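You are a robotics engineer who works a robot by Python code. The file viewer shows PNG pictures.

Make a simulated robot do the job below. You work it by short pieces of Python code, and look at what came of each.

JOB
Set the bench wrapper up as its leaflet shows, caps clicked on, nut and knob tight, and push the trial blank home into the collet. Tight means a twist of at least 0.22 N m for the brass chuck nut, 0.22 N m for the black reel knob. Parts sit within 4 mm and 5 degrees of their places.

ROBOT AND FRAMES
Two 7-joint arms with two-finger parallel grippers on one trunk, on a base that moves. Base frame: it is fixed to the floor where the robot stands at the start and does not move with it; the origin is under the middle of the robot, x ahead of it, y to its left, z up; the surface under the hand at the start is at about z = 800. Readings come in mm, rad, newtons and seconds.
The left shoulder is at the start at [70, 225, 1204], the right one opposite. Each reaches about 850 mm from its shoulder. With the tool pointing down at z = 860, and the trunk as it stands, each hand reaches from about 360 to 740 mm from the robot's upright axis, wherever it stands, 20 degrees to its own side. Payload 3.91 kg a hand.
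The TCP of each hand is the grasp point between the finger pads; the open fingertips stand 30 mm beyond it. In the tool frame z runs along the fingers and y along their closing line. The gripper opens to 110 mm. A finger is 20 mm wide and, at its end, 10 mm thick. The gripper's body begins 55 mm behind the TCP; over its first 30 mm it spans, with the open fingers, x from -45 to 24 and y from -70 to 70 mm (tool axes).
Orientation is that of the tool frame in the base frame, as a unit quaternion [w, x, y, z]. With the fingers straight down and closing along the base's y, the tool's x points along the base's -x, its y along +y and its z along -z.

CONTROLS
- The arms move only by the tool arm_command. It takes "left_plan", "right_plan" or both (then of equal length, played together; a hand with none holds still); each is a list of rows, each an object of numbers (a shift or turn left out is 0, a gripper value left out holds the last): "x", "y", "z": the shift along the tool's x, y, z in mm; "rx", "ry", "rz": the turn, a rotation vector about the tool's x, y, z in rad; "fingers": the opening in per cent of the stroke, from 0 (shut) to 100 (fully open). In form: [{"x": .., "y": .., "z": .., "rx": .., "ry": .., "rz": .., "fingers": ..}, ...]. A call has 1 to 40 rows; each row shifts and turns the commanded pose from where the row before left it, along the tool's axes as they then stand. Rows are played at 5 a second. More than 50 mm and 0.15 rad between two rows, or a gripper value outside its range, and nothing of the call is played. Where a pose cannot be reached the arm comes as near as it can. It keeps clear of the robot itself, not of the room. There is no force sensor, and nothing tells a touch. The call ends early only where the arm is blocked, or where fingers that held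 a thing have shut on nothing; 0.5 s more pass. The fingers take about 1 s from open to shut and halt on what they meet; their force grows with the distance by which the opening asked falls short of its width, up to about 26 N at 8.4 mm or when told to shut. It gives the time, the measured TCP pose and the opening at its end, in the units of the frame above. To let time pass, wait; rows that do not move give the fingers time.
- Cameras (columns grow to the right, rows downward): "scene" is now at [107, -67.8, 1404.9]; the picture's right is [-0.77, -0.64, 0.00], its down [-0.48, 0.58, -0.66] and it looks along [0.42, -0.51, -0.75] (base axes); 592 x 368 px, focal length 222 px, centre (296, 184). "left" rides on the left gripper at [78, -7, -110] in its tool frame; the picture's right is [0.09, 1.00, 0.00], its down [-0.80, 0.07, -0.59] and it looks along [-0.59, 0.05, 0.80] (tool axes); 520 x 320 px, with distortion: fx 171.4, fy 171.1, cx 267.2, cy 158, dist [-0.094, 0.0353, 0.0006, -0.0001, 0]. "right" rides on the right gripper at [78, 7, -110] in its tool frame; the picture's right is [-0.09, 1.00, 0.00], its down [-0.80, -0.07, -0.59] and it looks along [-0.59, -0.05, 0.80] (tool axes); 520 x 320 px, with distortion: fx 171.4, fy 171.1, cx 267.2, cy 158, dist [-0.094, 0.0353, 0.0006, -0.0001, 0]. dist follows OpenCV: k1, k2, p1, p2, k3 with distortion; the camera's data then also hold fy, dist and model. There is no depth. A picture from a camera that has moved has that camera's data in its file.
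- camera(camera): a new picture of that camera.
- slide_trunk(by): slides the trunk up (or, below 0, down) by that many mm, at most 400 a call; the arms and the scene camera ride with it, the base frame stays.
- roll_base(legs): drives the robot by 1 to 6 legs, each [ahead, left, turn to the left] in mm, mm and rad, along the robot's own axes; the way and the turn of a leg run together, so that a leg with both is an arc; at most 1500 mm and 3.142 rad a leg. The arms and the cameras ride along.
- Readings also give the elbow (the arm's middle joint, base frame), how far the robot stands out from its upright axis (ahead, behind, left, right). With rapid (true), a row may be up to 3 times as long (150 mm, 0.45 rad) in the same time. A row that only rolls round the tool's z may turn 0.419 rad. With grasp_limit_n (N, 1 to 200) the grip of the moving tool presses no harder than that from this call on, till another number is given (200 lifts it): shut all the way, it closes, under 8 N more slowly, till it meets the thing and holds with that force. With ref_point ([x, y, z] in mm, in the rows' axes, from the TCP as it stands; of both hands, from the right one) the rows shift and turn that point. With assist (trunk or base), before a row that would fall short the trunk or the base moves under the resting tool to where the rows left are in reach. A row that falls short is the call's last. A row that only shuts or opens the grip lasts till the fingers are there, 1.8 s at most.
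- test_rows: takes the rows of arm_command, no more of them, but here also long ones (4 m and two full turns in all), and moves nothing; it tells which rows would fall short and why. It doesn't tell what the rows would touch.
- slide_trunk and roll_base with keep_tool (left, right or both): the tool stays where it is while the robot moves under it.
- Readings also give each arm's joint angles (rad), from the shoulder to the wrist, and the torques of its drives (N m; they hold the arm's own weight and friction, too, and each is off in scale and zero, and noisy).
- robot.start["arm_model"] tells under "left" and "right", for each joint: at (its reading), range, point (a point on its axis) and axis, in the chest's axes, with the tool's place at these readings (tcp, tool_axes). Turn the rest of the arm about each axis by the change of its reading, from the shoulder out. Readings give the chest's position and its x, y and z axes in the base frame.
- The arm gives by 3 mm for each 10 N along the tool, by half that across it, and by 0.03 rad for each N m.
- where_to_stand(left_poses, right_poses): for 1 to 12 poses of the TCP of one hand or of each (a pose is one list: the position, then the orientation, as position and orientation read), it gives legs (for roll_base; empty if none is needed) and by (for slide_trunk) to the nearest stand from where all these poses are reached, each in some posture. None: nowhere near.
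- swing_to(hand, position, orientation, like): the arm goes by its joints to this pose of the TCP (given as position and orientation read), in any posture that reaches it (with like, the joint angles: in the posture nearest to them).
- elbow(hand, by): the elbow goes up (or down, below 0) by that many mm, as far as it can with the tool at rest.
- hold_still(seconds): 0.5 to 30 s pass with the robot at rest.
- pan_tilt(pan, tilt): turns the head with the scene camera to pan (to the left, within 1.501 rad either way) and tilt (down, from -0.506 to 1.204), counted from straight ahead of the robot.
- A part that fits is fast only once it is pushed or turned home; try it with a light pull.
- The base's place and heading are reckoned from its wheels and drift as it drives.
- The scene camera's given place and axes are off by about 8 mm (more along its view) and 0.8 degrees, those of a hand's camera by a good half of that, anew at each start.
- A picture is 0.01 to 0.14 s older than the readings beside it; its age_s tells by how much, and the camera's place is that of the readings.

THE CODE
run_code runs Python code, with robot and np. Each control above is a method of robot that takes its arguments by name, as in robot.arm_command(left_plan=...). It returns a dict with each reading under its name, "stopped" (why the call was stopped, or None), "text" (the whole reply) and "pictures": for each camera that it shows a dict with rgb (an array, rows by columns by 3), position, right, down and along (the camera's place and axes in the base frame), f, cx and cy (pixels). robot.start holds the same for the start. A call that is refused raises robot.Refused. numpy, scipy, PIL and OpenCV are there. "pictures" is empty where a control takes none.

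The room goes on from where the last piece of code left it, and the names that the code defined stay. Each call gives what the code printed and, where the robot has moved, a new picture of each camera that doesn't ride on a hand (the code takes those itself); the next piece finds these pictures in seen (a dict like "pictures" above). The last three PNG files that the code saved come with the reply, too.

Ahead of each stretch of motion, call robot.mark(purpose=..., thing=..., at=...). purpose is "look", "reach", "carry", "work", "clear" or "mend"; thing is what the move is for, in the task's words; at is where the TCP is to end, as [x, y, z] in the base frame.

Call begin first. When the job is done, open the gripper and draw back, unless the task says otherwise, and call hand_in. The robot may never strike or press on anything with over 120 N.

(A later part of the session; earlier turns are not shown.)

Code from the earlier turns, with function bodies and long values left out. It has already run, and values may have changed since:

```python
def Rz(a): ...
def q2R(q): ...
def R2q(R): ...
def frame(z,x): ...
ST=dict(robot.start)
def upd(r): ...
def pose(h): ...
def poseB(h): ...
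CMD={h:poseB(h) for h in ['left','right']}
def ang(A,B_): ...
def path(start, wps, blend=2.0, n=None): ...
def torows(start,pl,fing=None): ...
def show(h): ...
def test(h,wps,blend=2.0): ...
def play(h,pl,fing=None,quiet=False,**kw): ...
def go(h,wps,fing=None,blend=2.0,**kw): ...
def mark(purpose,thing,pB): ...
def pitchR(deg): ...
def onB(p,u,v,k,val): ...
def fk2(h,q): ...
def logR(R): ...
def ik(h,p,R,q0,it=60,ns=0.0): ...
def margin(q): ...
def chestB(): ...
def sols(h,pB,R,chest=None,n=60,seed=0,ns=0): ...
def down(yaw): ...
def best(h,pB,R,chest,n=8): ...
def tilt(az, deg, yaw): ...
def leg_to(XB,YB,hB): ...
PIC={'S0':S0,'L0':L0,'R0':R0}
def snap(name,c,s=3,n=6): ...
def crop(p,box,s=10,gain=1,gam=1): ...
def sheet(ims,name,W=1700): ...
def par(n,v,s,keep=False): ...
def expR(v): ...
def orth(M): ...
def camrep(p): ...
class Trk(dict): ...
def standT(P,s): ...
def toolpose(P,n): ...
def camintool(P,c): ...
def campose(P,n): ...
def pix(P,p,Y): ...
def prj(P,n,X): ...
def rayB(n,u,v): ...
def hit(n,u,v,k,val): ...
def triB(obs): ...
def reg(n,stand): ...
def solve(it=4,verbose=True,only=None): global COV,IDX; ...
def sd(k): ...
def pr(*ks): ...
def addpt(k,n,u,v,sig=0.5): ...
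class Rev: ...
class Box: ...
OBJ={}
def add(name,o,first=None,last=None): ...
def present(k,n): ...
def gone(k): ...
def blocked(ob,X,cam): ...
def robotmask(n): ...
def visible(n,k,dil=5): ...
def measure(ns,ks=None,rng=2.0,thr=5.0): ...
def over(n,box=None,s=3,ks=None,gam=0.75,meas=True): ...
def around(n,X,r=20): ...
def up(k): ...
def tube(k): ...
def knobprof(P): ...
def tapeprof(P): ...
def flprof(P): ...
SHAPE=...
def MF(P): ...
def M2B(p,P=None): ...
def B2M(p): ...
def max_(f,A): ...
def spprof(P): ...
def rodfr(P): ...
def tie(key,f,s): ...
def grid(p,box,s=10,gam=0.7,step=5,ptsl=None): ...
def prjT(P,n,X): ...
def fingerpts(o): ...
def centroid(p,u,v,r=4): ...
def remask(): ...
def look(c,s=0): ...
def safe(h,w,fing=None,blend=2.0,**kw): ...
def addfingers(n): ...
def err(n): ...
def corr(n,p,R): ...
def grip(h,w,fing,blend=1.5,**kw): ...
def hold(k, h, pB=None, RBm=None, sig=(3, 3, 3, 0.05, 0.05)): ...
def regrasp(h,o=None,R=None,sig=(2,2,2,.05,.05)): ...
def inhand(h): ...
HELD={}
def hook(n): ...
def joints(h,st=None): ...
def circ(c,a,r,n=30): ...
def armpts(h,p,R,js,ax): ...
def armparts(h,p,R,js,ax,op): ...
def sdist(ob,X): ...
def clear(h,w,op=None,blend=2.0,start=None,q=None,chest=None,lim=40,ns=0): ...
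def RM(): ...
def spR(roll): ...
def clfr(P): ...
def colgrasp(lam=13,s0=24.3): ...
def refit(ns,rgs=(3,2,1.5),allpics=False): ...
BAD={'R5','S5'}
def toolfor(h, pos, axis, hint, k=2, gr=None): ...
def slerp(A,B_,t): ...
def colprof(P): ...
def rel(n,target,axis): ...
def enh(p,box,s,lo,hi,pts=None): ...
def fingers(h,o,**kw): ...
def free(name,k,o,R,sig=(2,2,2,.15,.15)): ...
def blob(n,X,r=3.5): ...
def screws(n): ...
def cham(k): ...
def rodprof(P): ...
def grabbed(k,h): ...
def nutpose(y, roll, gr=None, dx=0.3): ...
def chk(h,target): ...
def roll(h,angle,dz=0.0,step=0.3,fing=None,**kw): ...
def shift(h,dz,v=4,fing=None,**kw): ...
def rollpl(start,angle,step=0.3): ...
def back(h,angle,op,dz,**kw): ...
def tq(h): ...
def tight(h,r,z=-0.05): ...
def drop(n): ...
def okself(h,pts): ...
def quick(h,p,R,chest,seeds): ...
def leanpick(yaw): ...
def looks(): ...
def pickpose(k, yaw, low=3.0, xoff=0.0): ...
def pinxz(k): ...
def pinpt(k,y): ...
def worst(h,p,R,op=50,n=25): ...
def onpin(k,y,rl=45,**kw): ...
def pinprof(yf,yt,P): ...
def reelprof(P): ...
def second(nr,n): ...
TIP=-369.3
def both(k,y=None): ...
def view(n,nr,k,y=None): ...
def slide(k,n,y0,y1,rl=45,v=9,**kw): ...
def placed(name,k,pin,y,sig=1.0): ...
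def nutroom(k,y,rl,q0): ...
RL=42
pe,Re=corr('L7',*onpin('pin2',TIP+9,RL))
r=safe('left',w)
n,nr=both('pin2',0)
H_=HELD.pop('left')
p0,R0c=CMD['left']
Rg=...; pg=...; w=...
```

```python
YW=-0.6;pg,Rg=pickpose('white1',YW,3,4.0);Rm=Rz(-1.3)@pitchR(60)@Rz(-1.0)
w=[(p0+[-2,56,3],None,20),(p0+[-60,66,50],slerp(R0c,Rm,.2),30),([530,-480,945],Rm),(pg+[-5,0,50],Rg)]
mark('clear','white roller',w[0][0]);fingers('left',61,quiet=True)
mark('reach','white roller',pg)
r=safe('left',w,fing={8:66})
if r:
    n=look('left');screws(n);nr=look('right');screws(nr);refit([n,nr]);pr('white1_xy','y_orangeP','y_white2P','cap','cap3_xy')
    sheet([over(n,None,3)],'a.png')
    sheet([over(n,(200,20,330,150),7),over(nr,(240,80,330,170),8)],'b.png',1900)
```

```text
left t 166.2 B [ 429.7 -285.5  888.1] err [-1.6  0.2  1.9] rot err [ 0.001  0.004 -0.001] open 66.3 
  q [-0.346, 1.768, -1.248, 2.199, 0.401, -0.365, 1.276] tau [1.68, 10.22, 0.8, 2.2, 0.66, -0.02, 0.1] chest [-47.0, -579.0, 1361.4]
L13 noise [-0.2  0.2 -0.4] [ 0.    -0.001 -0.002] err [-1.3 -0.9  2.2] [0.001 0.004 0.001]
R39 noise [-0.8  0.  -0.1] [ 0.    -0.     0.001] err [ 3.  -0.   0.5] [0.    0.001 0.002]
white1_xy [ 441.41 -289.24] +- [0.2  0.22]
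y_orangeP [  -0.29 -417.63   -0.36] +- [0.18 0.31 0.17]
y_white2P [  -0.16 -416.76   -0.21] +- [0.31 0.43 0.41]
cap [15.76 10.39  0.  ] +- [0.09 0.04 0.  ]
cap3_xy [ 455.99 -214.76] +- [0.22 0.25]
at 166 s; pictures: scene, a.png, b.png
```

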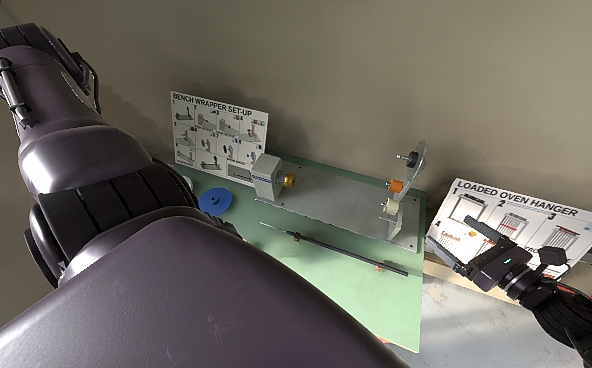

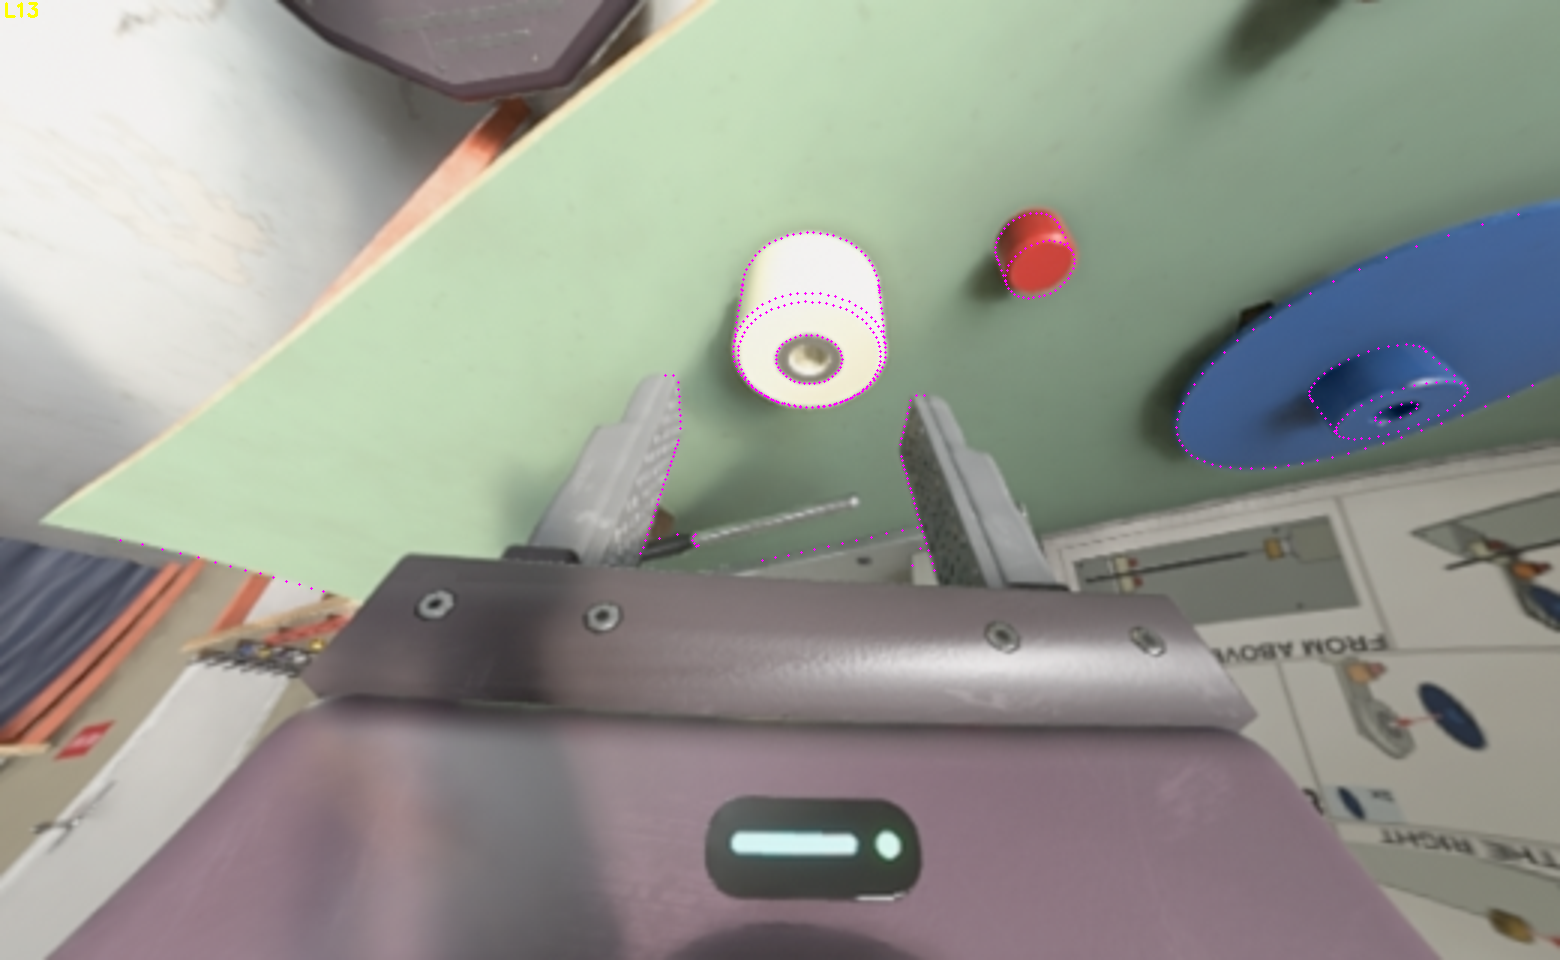

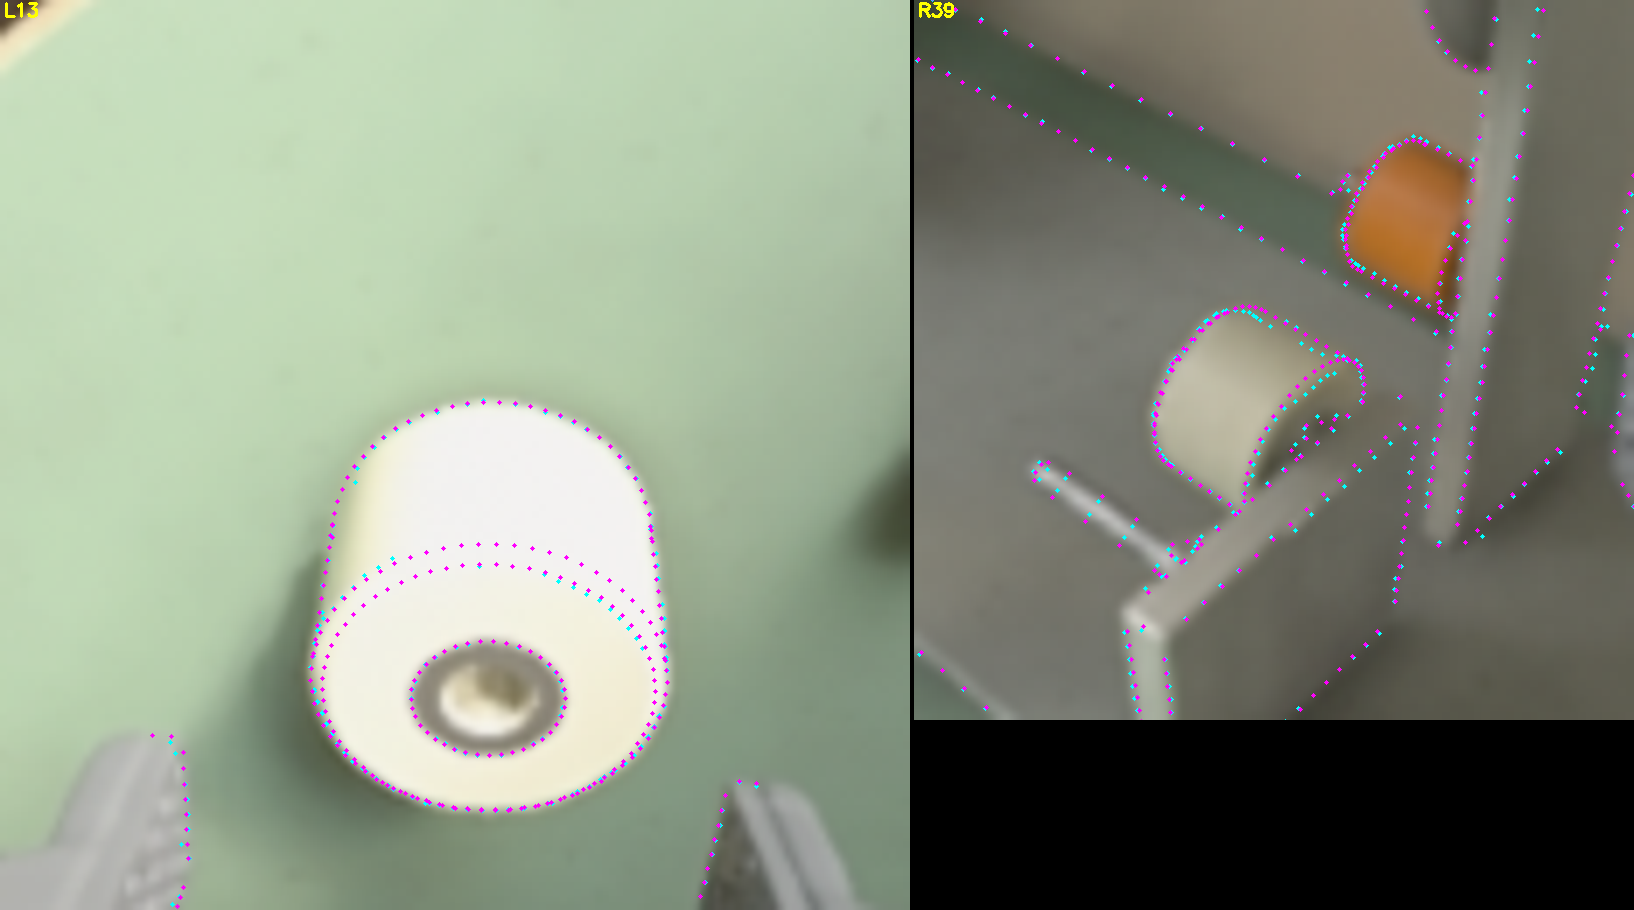

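```python
def room(h,w,nss=(0,.05),**kw):
    import io,contextlib,ast
    m=99
    for ns_ in nss:
        b=io.StringIO()
        with contextlib.redirect_stdout(b): clear(h,w,ns=ns_,lim=30,**kw)
        t=b.getvalue();print(t,end='');d=ast.literal_eval(t[t.index('{'):].strip())
        m=min([m]+[v[0] for k,v in d.items() if k.split('-')[0] in('wrist','fore','cam','body')])
    return m
pg,Rg=pickpose('white1',YW,3,4.0)
grip('left',[(*corr(n,pg,Rg),18)],0)
n=grabbed('white1','left')
p0,R0c=CMD['left'];RL=22
pe,Re=corr('L11',*onpin('pin1',TIP+9,RL))
w=[(p0+[0,0,45],None,20),([520,-470,930],slerp(R0c,Re,.5),38),(pe+[-25,12,22],Re,35),(pe,Re,12)]
if room('left',w+[(*onpin('pin1',-418,RL),10)])>10:
    mark('carry','white roller',onpin('pin1',-418,RL)[0])
    r=safe('left',w)
    if r and not r['stopped']:
        n,nr=both('pin1');view(n,nr,'pin1')
```

```text
left t 168.6 B [ 436.5 -284.9  835.8] err [-1.  -0.1  1.8] rot err [-0.005  0.005 -0.002] open 49.5 
  q [-0.328, 1.585, -1.211, 2.021, 0.339, -0.346, 1.25] tau [0.93, 10.79, 0.94, 1.91, 0.56, 0.02, 0.08] chest [-47.1, -578.9, 1361.4]
L14 noise [-0.6  0.1  0.8] [-0.    -0.001 -0.   ] err [-1.1 -1.5  2.3] [-0.005  0.005  0.002]
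in hand [ 6.49  0.14 34.68] [-0.347 -0.007 -0.938]
27 rows; end q [ 0.25  0.57 -0.89  1.27 -0.01  0.46  2.47] least margin (np.float64(0.33), 4, 4) 
   {'part-white2P': (1.6, 25), 'part-pin1': (2.3, 26), 'part-table': (2.4, 0), 'part-steady': (5.6, 26), 'fing-table': (5.7, 0), 'fing-steady': (8.6, 26), 'fing-white2P': (9.1, 26), 'body-plate': (14.3, 20), 'fing-pin1': (16.5, 26), 'part-pin2': (17.7, 26), 'body-table': (23.0, 21), 'fing-cap3': (25.5, 0), 'fing-pin2': (28.0, 26)}
27 rows; end q [ 0.12  0.42 -0.53  1.25 -0.37  0.42  2.18] least margin (np.float64(0.33), 4, 4) 
   {'part-white2P': (1.6, 25), 'part-pin1': (2.3, 26), 'part-table': (2.4, 0), 'part-steady': (5.6, 26), 'fing-table': (5.7, 0), 'fing-steady': (8.6, 26), 'fing-white2P': (9.1, 26), 'body-plate': (14.3, 20), 'fing-pin1': (16.5, 26), 'part-pin2': (17.7, 26), 'body-table': (23.0, 21), 'fing-cap3': (25.5, 0), 'fing-pin2': (28.0, 26)}
left t 173.5 B [ 648.8 -648.1  901.1] err [-3.   1.1  2.7] rot err [0.001 0.006 0.001] open 49.5 
  q [0.159, 0.709, -0.855, 1.365, 0.009, 0.524, 2.519] tau [9.24, 5.18, 5.89, 5.04, 1.19, 0.96, 0.17] chest [-46.6, -580.1, 1361.3]
L15 noise [ 0.1 -0.3 -0.7] [ 0.002  0.001 -0.   ] err [-0.  -0.2  1.9] [0.003 0.007 0.004]
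R40 noise [-0.7 -0.  -0.3] [-0.001  0.     0.   ] err [ 2.7 -0.7  0.3] [ 0.001 -0.001  0.002]
part origin - target (M axes) [-1.91  7.7   0.96] axis [0.002 1.    0.006]
at 174 s; pictures: scene, b.png
```

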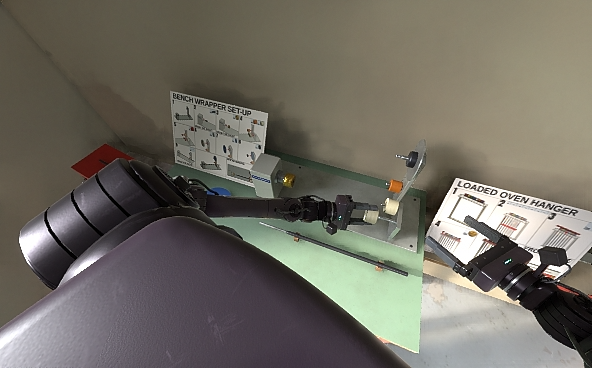

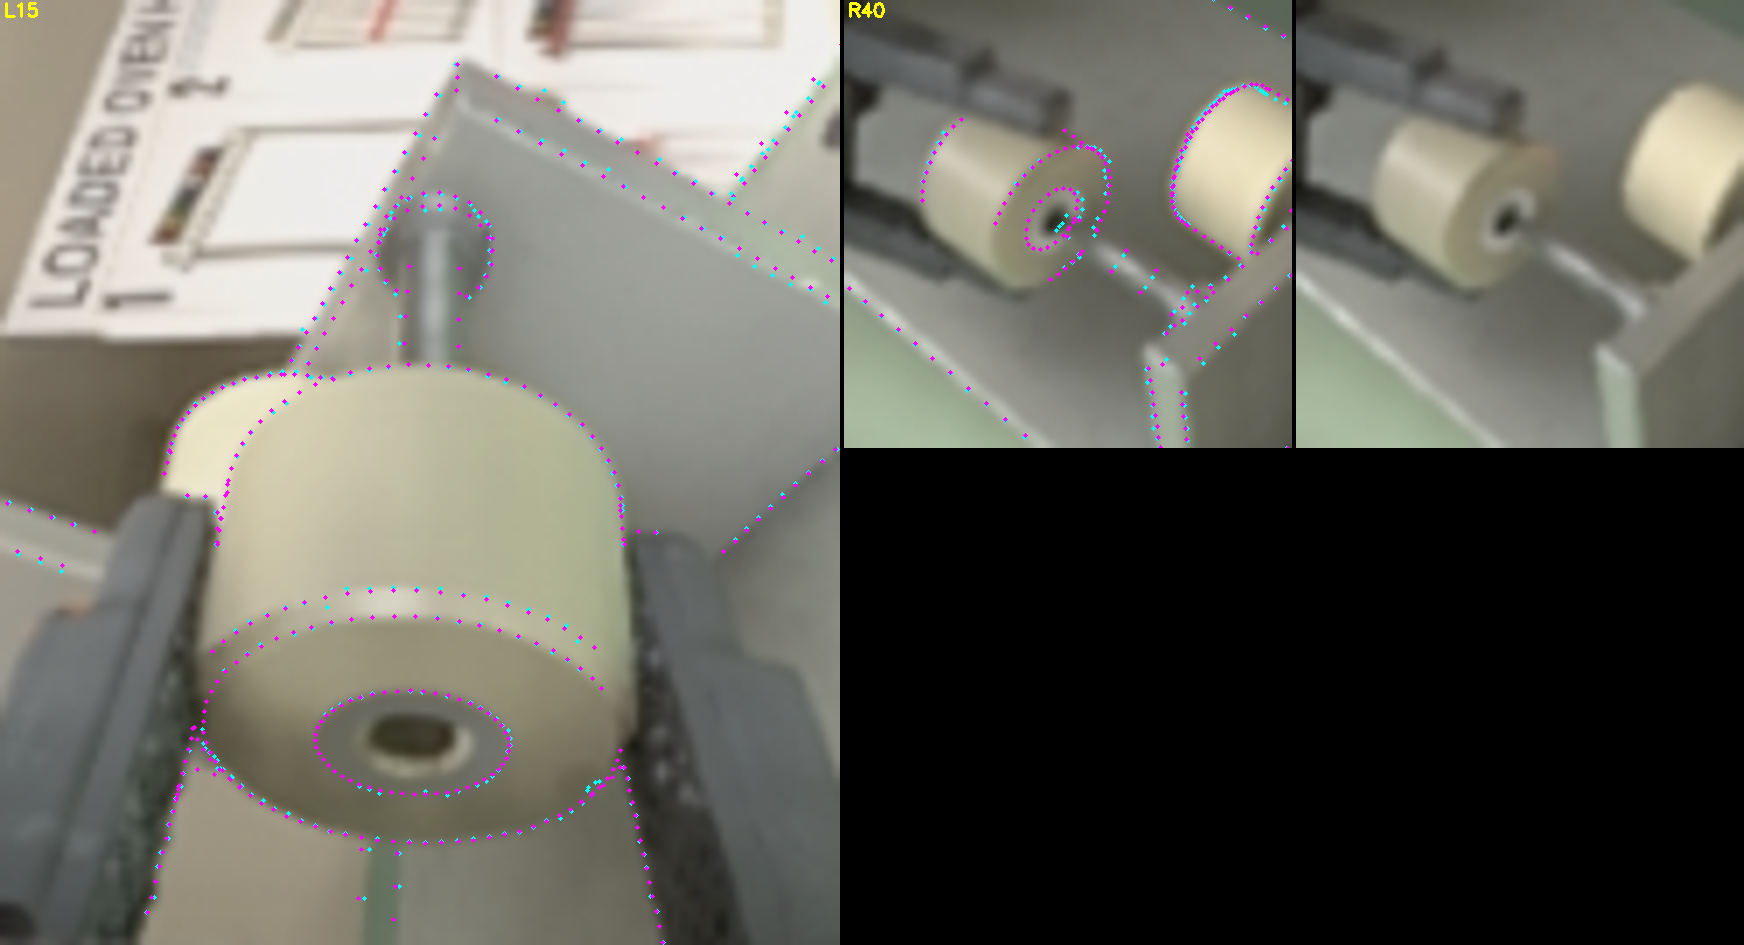

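```python
slide('pin1',n,TIP,-419.8,RL)
n,nr=both('pin1',0);view(n,nr,'pin1',-390)
```

```text
left t 175.8 B [ 650.8 -705.5  899. ] err [-2.4  1.8  1.8] rot err [-0.003 -0.002 -0.001] open 49.5 
  q [0.248, 0.579, -0.911, 1.281, 0.014, 0.471, 2.485] tau [10.8, 1.41, 4.67, 4.51, 0.8, 0.26, 0.15] chest [-47.0, -579.6, 1361.9]
L16 noise [ 0.2  0.2 -0.5] [ 0.001  0.002 -0.001] err [0.2 1.8 2.1] [-0.001  0.001  0.002]
R41 noise [ 0.1 -0.3 -0. ] [-0.    -0.001  0.001] err [2.6 0.1 0.7] [ 0.    -0.     0.003]
part origin - target (M axes) [   0.09 -417.87    0.29] axis [ 0.001  1.    -0.004]
at 176 s; pictures: scene, b.png
```

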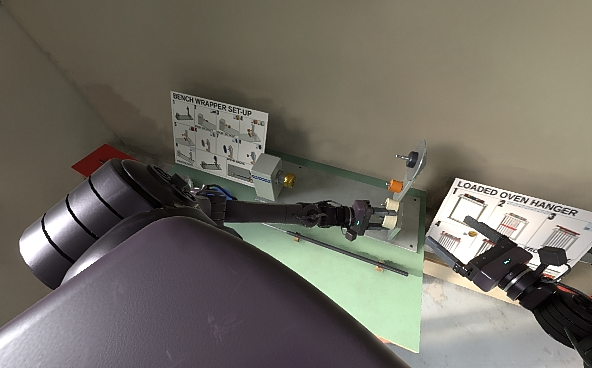

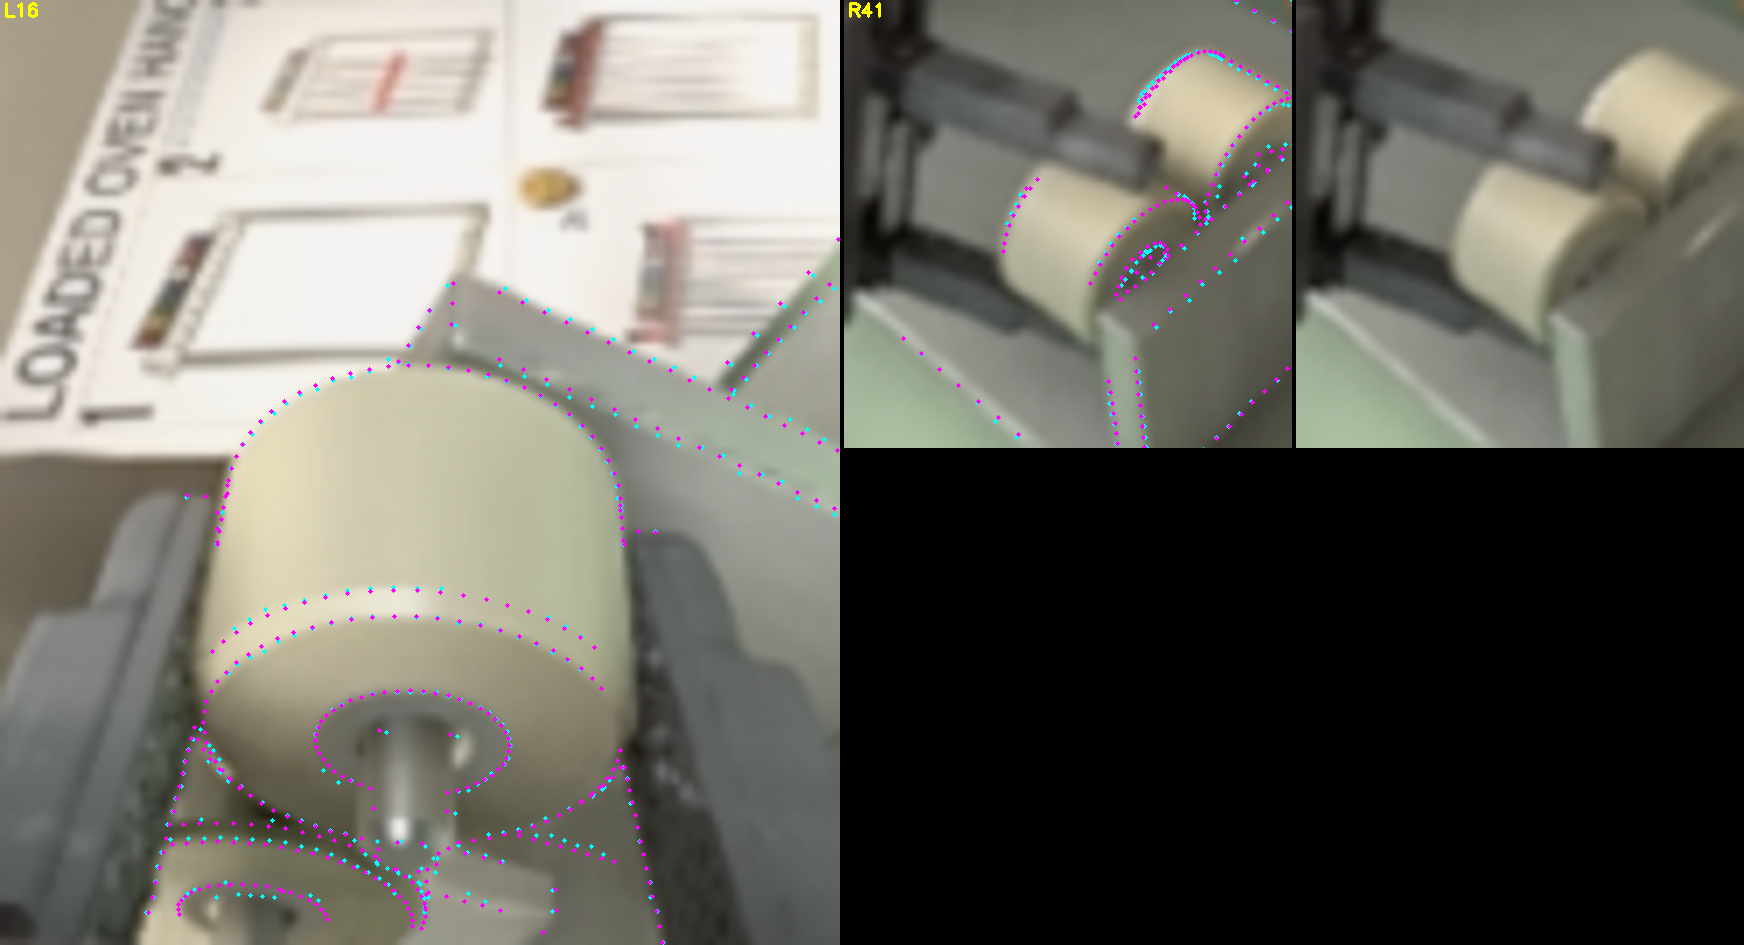

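```python
placed('white1P','white1','pin1',-417.8)
par('cap',[17,10.4,0,1.3],[1.5,.5,1e-6,.5])
for k in ['cap1','cap2','cap3']: SHAPE[k]=(cham('cap'),[1,2,3],[1]);OBJ[k].prof,OBJ[k].rims,OBJ[k].sils=SHAPE[k]
measure([k for k in PIC if k not in BAD],['cap1','cap2','cap3'],1.5);solve(2,False)
p0,R0c=CMD['left'];YW=-0.5;pg,Rg=pickpose('cap3',YW,1.5,4.0)
w=[(p0+[-4,46,2],None,20),(p0+[-70,80,35],slerp(R0c,Rg,.15),32),([510,-420,925],slerp(R0c,Rg,.6)),(pg+[-4,0,32],Rg)]
if room('left',w+[(pg,Rg,15)],op=58)>10:
    mark('clear','white roller',w[0][0]);fingers('left',59,quiet=True)
    mark('reach','red cap',pg)
    r=safe('left',w,fing={8:36})
    if r:
        n=look('left');screws(n);nr=look('right');screws(nr);refit([n,nr]);pr('cap','cap3_xy','y_white1P')
        sheet([over(n,(215,50,315,150),9),over(nr,(240,80,330,170),8)],'b.png',1900)
```

```text
21 rows; end q [-0.31  1.64 -1.29  1.89  0.39 -0.21  1.4 ] least margin (np.float64(0.39), 12, 4) 
   {'fing-table': (1.5, 20), 'fing-white1P': (4.8, 0), 'fing-white2P': (9.0, 0), 'fing-steady': (11.5, 0), 'body-plate': (12.5, 0), 'fing-cap3': (17.8, 17), 'body-table': (21.4, 0), 'fing-pin1': (22.2, 0)}
21 rows; end q [-0.38  1.65 -1.23  1.89  0.4  -0.21  1.41] least margin (np.float64(0.39), 12, 4) 
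   {'fing-table': (1.5, 20), 'fing-white1P': (4.8, 0), 'fing-white2P': (9.0, 0), 'fing-steady': (11.5, 0), 'body-plate': (12.5, 0), 'fing-cap3': (17.8, 17), 'body-table': (21.4, 0), 'fing-pin1': (22.2, 0)}
left t 181.8 B [ 443.8 -213.3  871.3] err [-2.7 -1.4  4.6] rot err [-0.003  0.004  0.003] open 36.3 
  q [-0.332, 1.772, -1.326, 2.012, 0.45, -0.208, 1.422] tau [1.25, 12.39, 0.11, 0.69, 0.64, -0.07, 0.1] chest [-47.8, -579.4, 1360.7]
L17 noise [ 0.3 -0.4  0. ] [-0.001  0.002  0.   ] err [-1.6 -3.3  4.2] [-0.004  0.008  0.008]
R42 noise [-0.2  0.4  0.2] [ 0.001 -0.001  0.001] err [3.3 0.4 0.8] [-0.     0.001  0.002]
cap [16.01 10.31  0.    0.67] +- [0.08 0.03 0.   0.04]
cap3_xy [ 455.87 -214.81] +- [0.21 0.23]
y_white1P [  -0.2  -417.01   -0.07] +- [0.27 0.42 0.42]
at 182 s; pictures: scene, b.png
```

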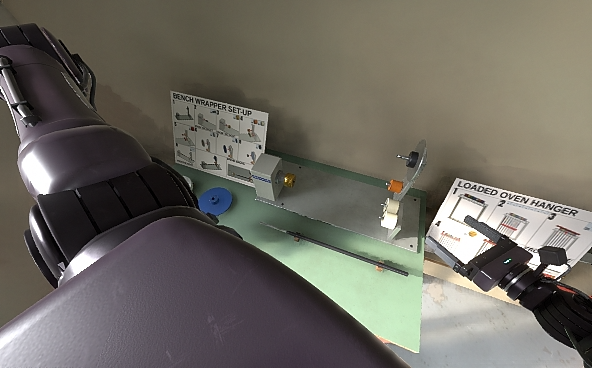

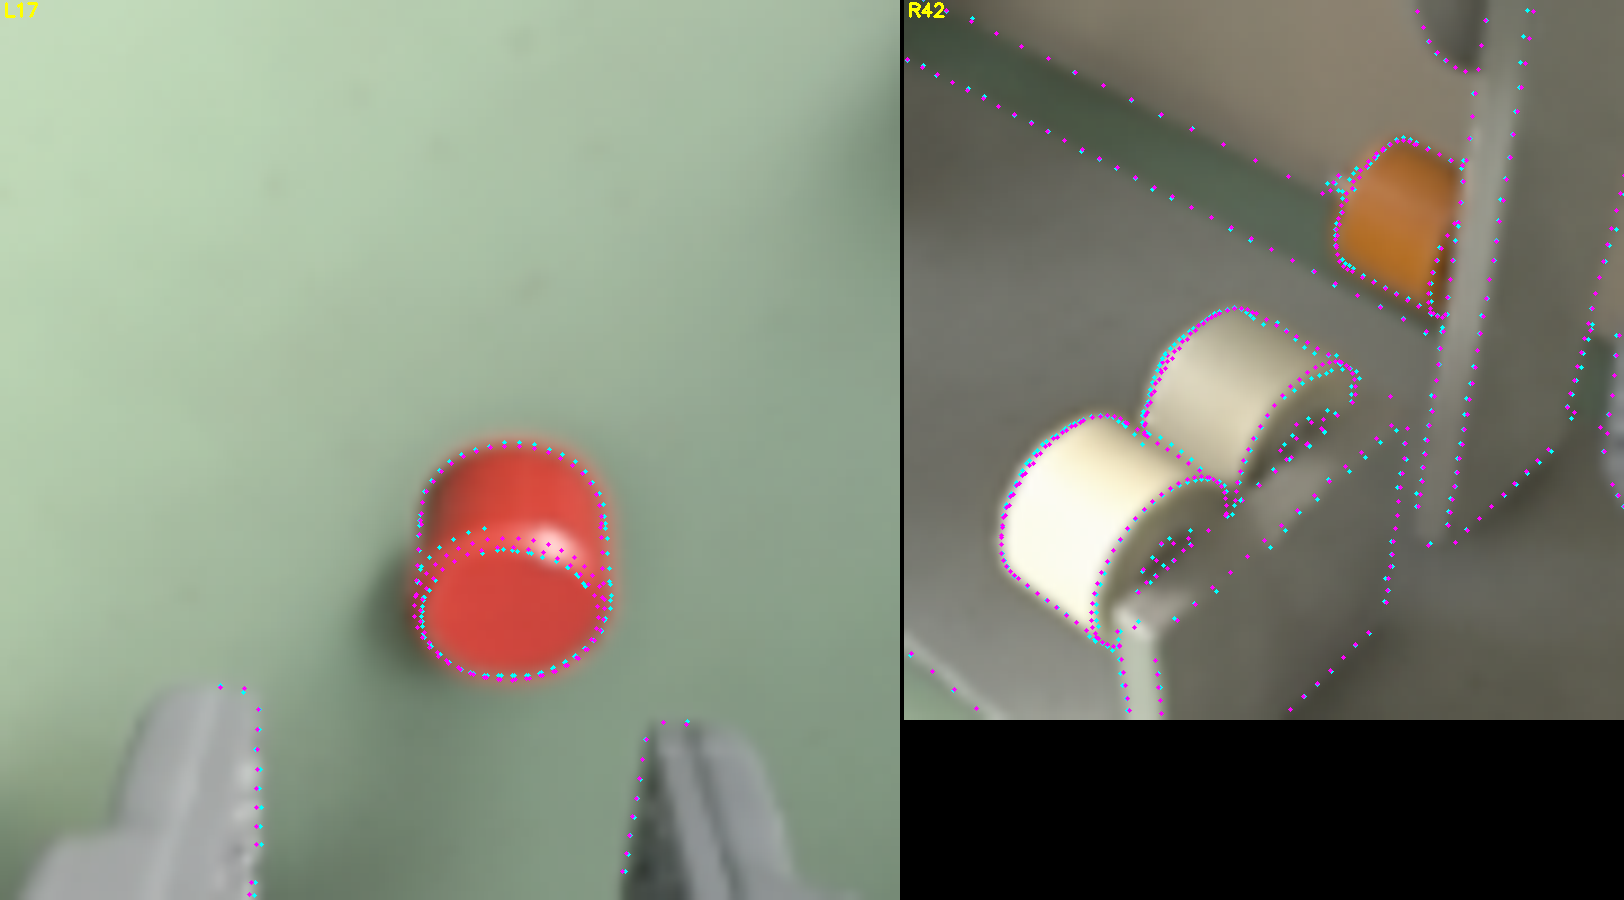

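```python
par('cap',[16.5,10.4,0,1.8],[1.5,.5,1e-6,.1]);measure([k for k in PIC if k not in BAD],['cap1','cap2','cap3'],1.5);refit([n],(1.5,1.5));pr('cap','cap3_xy')
pg,Rg=pickpose('cap3',YW,2.5,4.0)
grip('left',[(*corr(n,pg,Rg),12)],0)
n=grabbed('cap3','left');sheet([over(n,(225,95,305,165),12)],'a.png')
p0,R0c=CMD['left'];RL=42
pe,Re=corr('L7',*onpin('pin3',TIP+9,RL))
w=[(p0+[0,0,40],None,20),([530,-450,935],slerp(R0c,Re,.45),40),(pe+[-50,14,35],slerp(R0c,Re,.95),38),(pe,Re,14)]
if room('left',w+[(*onpin('pin3',-383,RL),10)])>15:
    mark('carry','red cap',onpin('pin3',-382,RL)[0])
    r=safe('left',w)
    if r and not r['stopped']:
        n,nr=both('pin3');view(n,nr,'pin3')
```

```text
L17 noise [ 0.3 -0.3 -0.5] [-0.  0.  0.] err [-1.5 -3.1  3.7] [-0.004  0.006  0.008]
cap [15.71 10.56  0.    1.25] +- [0.08 0.03 0.   0.04]
cap3_xy [ 455.74 -214.48] +- [0.21 0.23]
left t 183.9 B [ 449.5 -209.7  832.1] err [-2.3 -1.4  0.3] rot err [-0.006  0.005  0.002] open 20.7 
  q [-0.318, 1.642, -1.299, 1.88, 0.407, -0.194, 1.4] tau [0.56, 12.91, 0.32, 0.43, 0.73, 0.03, 0.14] chest [-47.8, -579.4, 1360.7]
L18 noise [0.9 0.1 0.1] [-0.001 -0.001 -0.   ] err [-1.3 -2.6  0.3] [-0.005  0.005  0.005]
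in hand [ 4.92 -0.51 30.89] [-0.343 -0.    -0.939]
25 rows; end q [ 0.6   0.5  -0.82  0.83 -0.46  0.59  2.72] least margin (np.float64(0.25), 17, 7) 
   {'part-pin3': (-1.8, 22), 'fing-orangeP': (-0.1, 24), 'part-orangeP': (0.9, 24), 'fing-table': (3.8, 0), 'part-table': (4.8, 0), 'fing-pin3': (6.6, 24)}
25 rows; end q [ 0.56  0.36 -0.38  0.67 -0.86  0.41  2.29] least margin (np.float64(0.36), 15, 7) 
   {'part-pin3': (-1.8, 22), 'fing-orangeP': (-0.1, 24), 'part-orangeP': (0.9, 24), 'fing-table': (3.8, 0), 'part-table': (4.8, 0), 'fing-pin3': (6.6, 24)}
left t 189.8 B [ 780.7 -653.2  918. ] err [-1.2 -0.2  2. ] rot err [-0.004 -0.001  0.001] open 21.0 
  q [0.548, 0.553, -0.761, 0.876, -0.501, 0.606, 2.69] tau [14.9, 4.81, 5.54, 4.19, 0.69, 0.89, 0.19] chest [-45.6, -581.8, 1361.4]
L19 noise [ 0.2  1.1 -0.4] [0.001 0.001 0.001] err [1.3 1.1 2.1] [-0.003 -0.001  0.007]
R43 noise [-0.1 -0.9 -0.2] [ 0. -0.  0.] err [ 2.8 -0.4  0.4] [ 0.001 -0.001  0.002]
part origin - target (M axes) [-0.2  10.17 -0.37] axis [0.001 1.    0.   ]
at 190 s; pictures: scene, a.png, b.png
```

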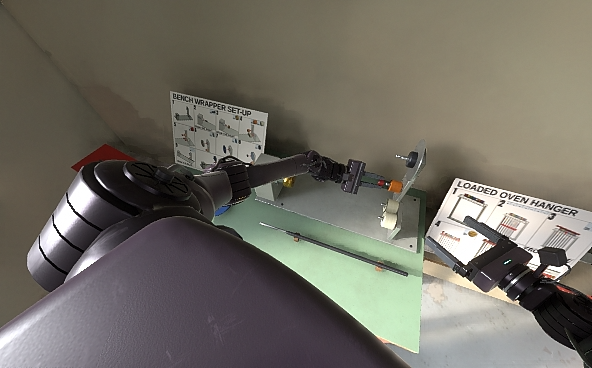

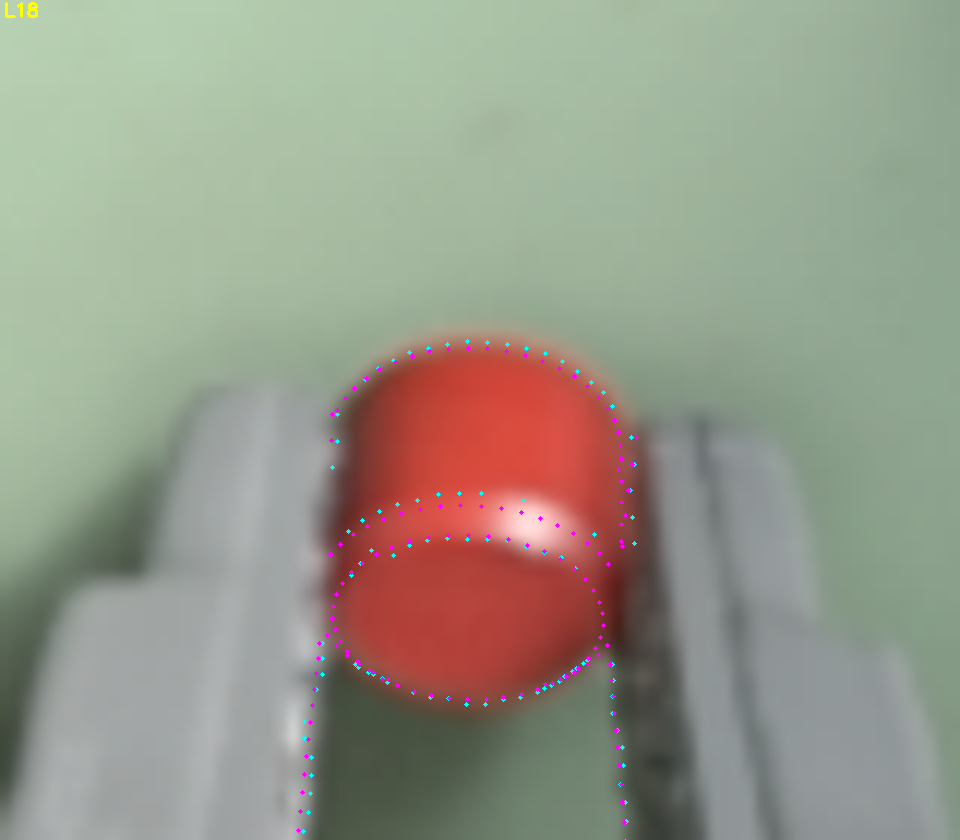

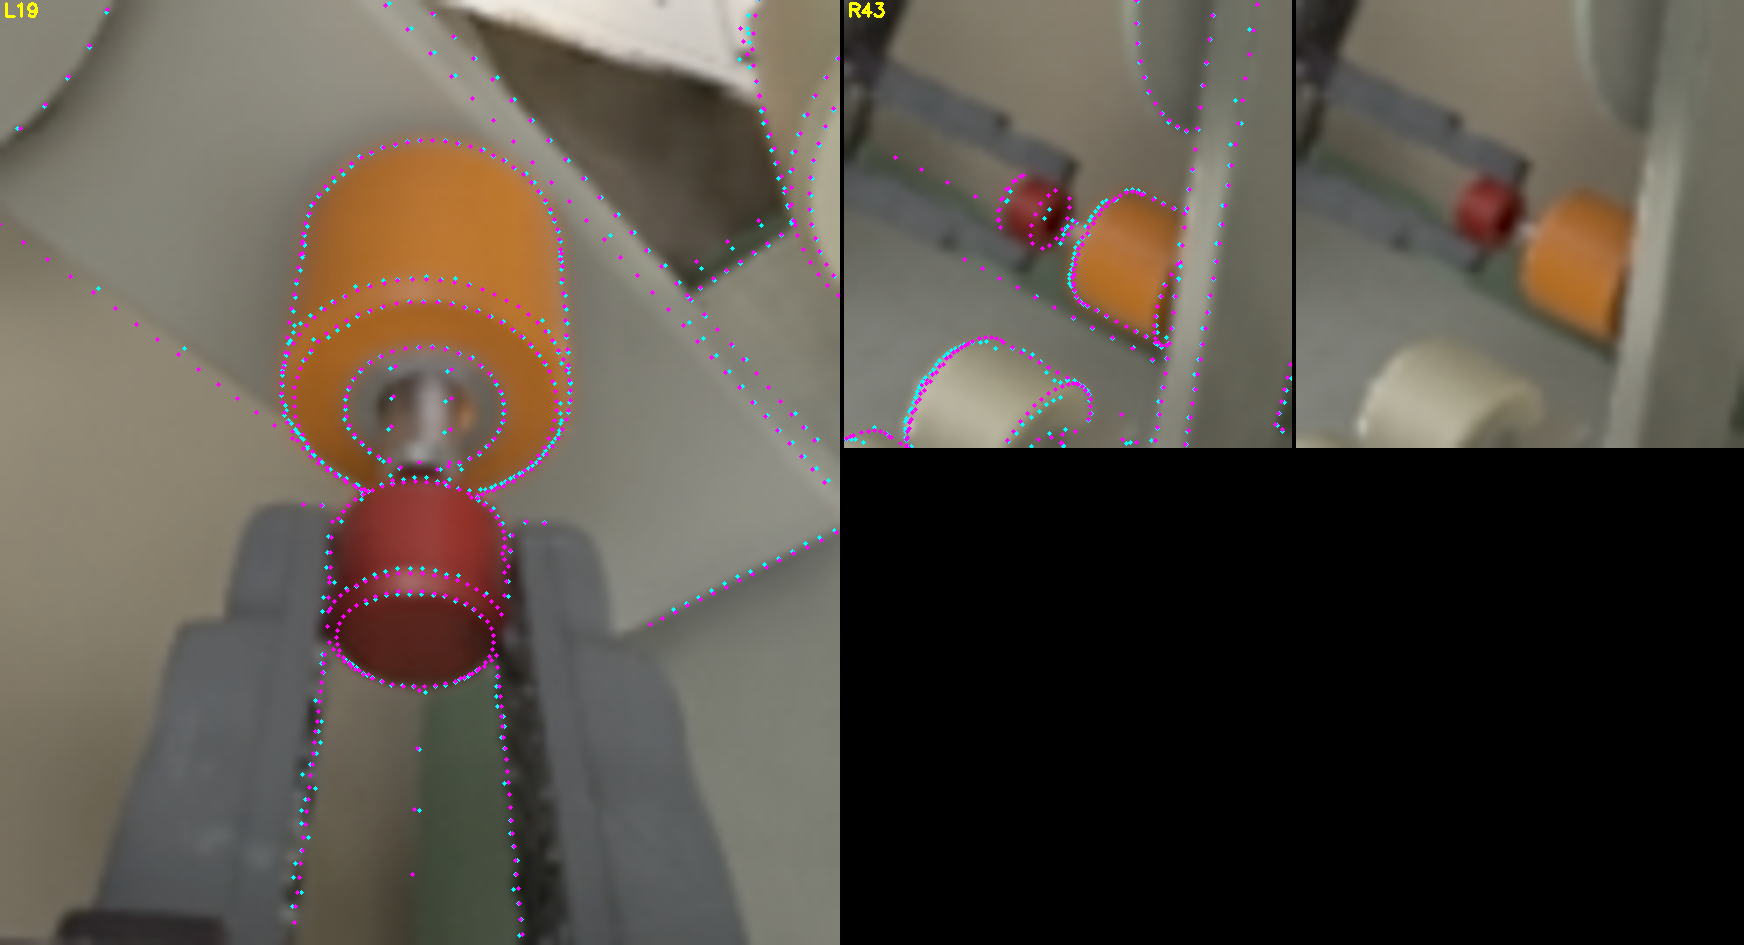

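```python
def press(k,n,y1,rl):
    return go('left',[(*corr(n,*onpin(k,TIP+3,rl)),4),(*corr(n,*onpin(k,y1,rl)),3.5)],blend=1)
NREF=n;GR=inhand('left')
mark('work','red cap',onpin('pin3',-382,RL)[0])
press('pin3',n,-385.5,RL)
regrasp('left',sig=(.5,.3,1,.03,.03));n,nr=both('pin3',0);view(n,nr,'pin3');print(inhand('left')[0]-GR[0])
```

```text
left t 192.0 B [ 780.2 -673.5  918.9] err [-1.7  5.8  2.5] rot err [-0.004 -0.005  0.   ] open 21.0 
  q [0.572, 0.508, -0.77, 0.848, -0.497, 0.579, 2.684] tau [15.77, -0.39, 3.89, 4.67, 0.73, 0.05, 0.14] chest [-46.8, -577.8, 1361.1]
L20 noise [-0.3  0.8 -0. ] [ 0.001  0.002 -0.   ] err [0.8 7.  2.7] [-0.005 -0.003  0.004]
R44 noise [ 0.1 -0.1  0.1] [ 0.001 -0.001  0.001] err [2.4 1.3 1.2] [-0.001  0.     0.002]
part origin - target (M axes) [  -0.98 -379.42    0.83] axis [ 0.017  1.    -0.012]
[ 0.23   0.104 -0.276]
at 192 s; pictures: scene, b.png
```

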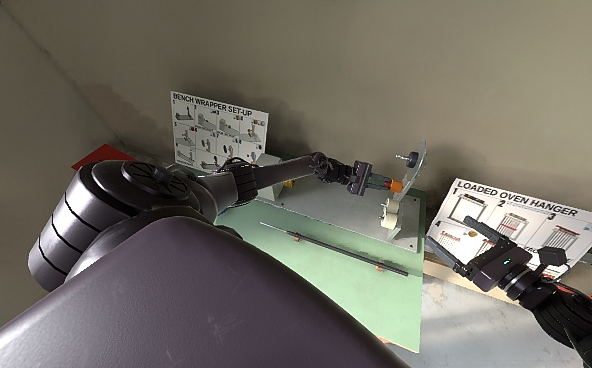

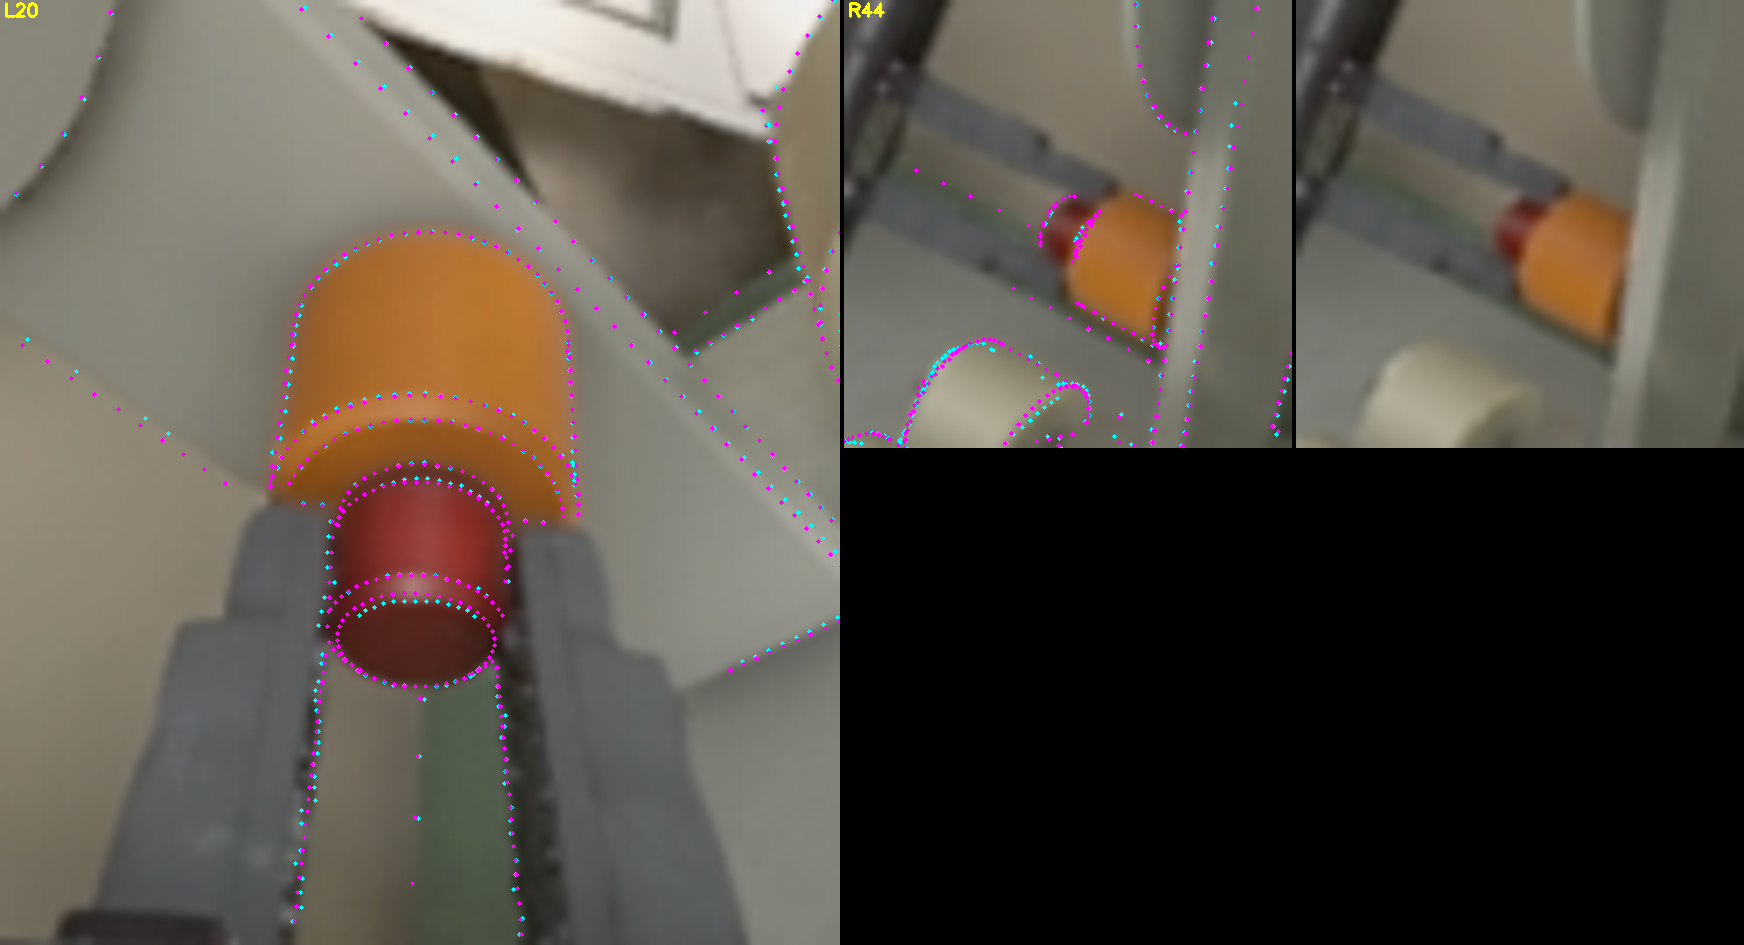

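```python
def force(h,a,b):
    # change of tool force between two logged readings (N, bench axes)
    q=np.array(b[h+'_joint angles']);p,R,js,ax=fk2(h,q);J=np.cross(ax,p-js)/1000;dt=np.array(b[h+'_joint torques'])-np.array(a[h+'_joint torques'])
    w=np.array([1,1,1.5,1.5,4,4,4.]);return (chestB()[1]@np.linalg.lstsq(J*w[:,None],dt*w,rcond=None)[0]).round(1)
FREE=PIC[NREF]['st'];print(force('left',FREE,ST))
def to_y(k,y,v=3.5): return go('left',[(*corr(NREF,*onpin(k,y,RL,gr=GR)),v)],blend=0.3)
to_y('pin3',-392);print(force('left',FREE,ST))
regrasp('left',sig=(.5,.3,1,.03,.03));n,nr=both('pin3',0);view(n,nr,'pin3');print(inhand('left')[0]-GR[0])
```

```text
[  5.3 -11.7  -7. ]
left t 192.7 B [ 780.1 -673.6  919. ] err [-1.6 12.2  2.5] rot err [ 0.002 -0.002  0.002] open 21.0 
  q [0.574, 0.503, -0.77, 0.846, -0.499, 0.571, 2.684] tau [18.07, -6.28, 3.48, 7.32, 0.93, 0.23, 0.11] chest [-47.5, -576.1, 1361.2]
[  8.7 -23.   -8.8]
L21 noise [ 0.3  0.9 -0.2] [ 0.     0.001 -0.   ] err [ 0.8 13.4  2.8] [-0.001 -0.001  0.007]
R45 noise [-0.4  0.2  0.1] [ 0.003 -0.001  0.001] err [2.7 2.7 1.4] [-0.002 -0.001  0.003]
part origin - target (M axes) [  -1.08 -379.41    0.92] axis [ 0.025  1.    -0.005]
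[ 0.263  0.173 -0.248]
at 193 s; pictures: scene, b.png
```

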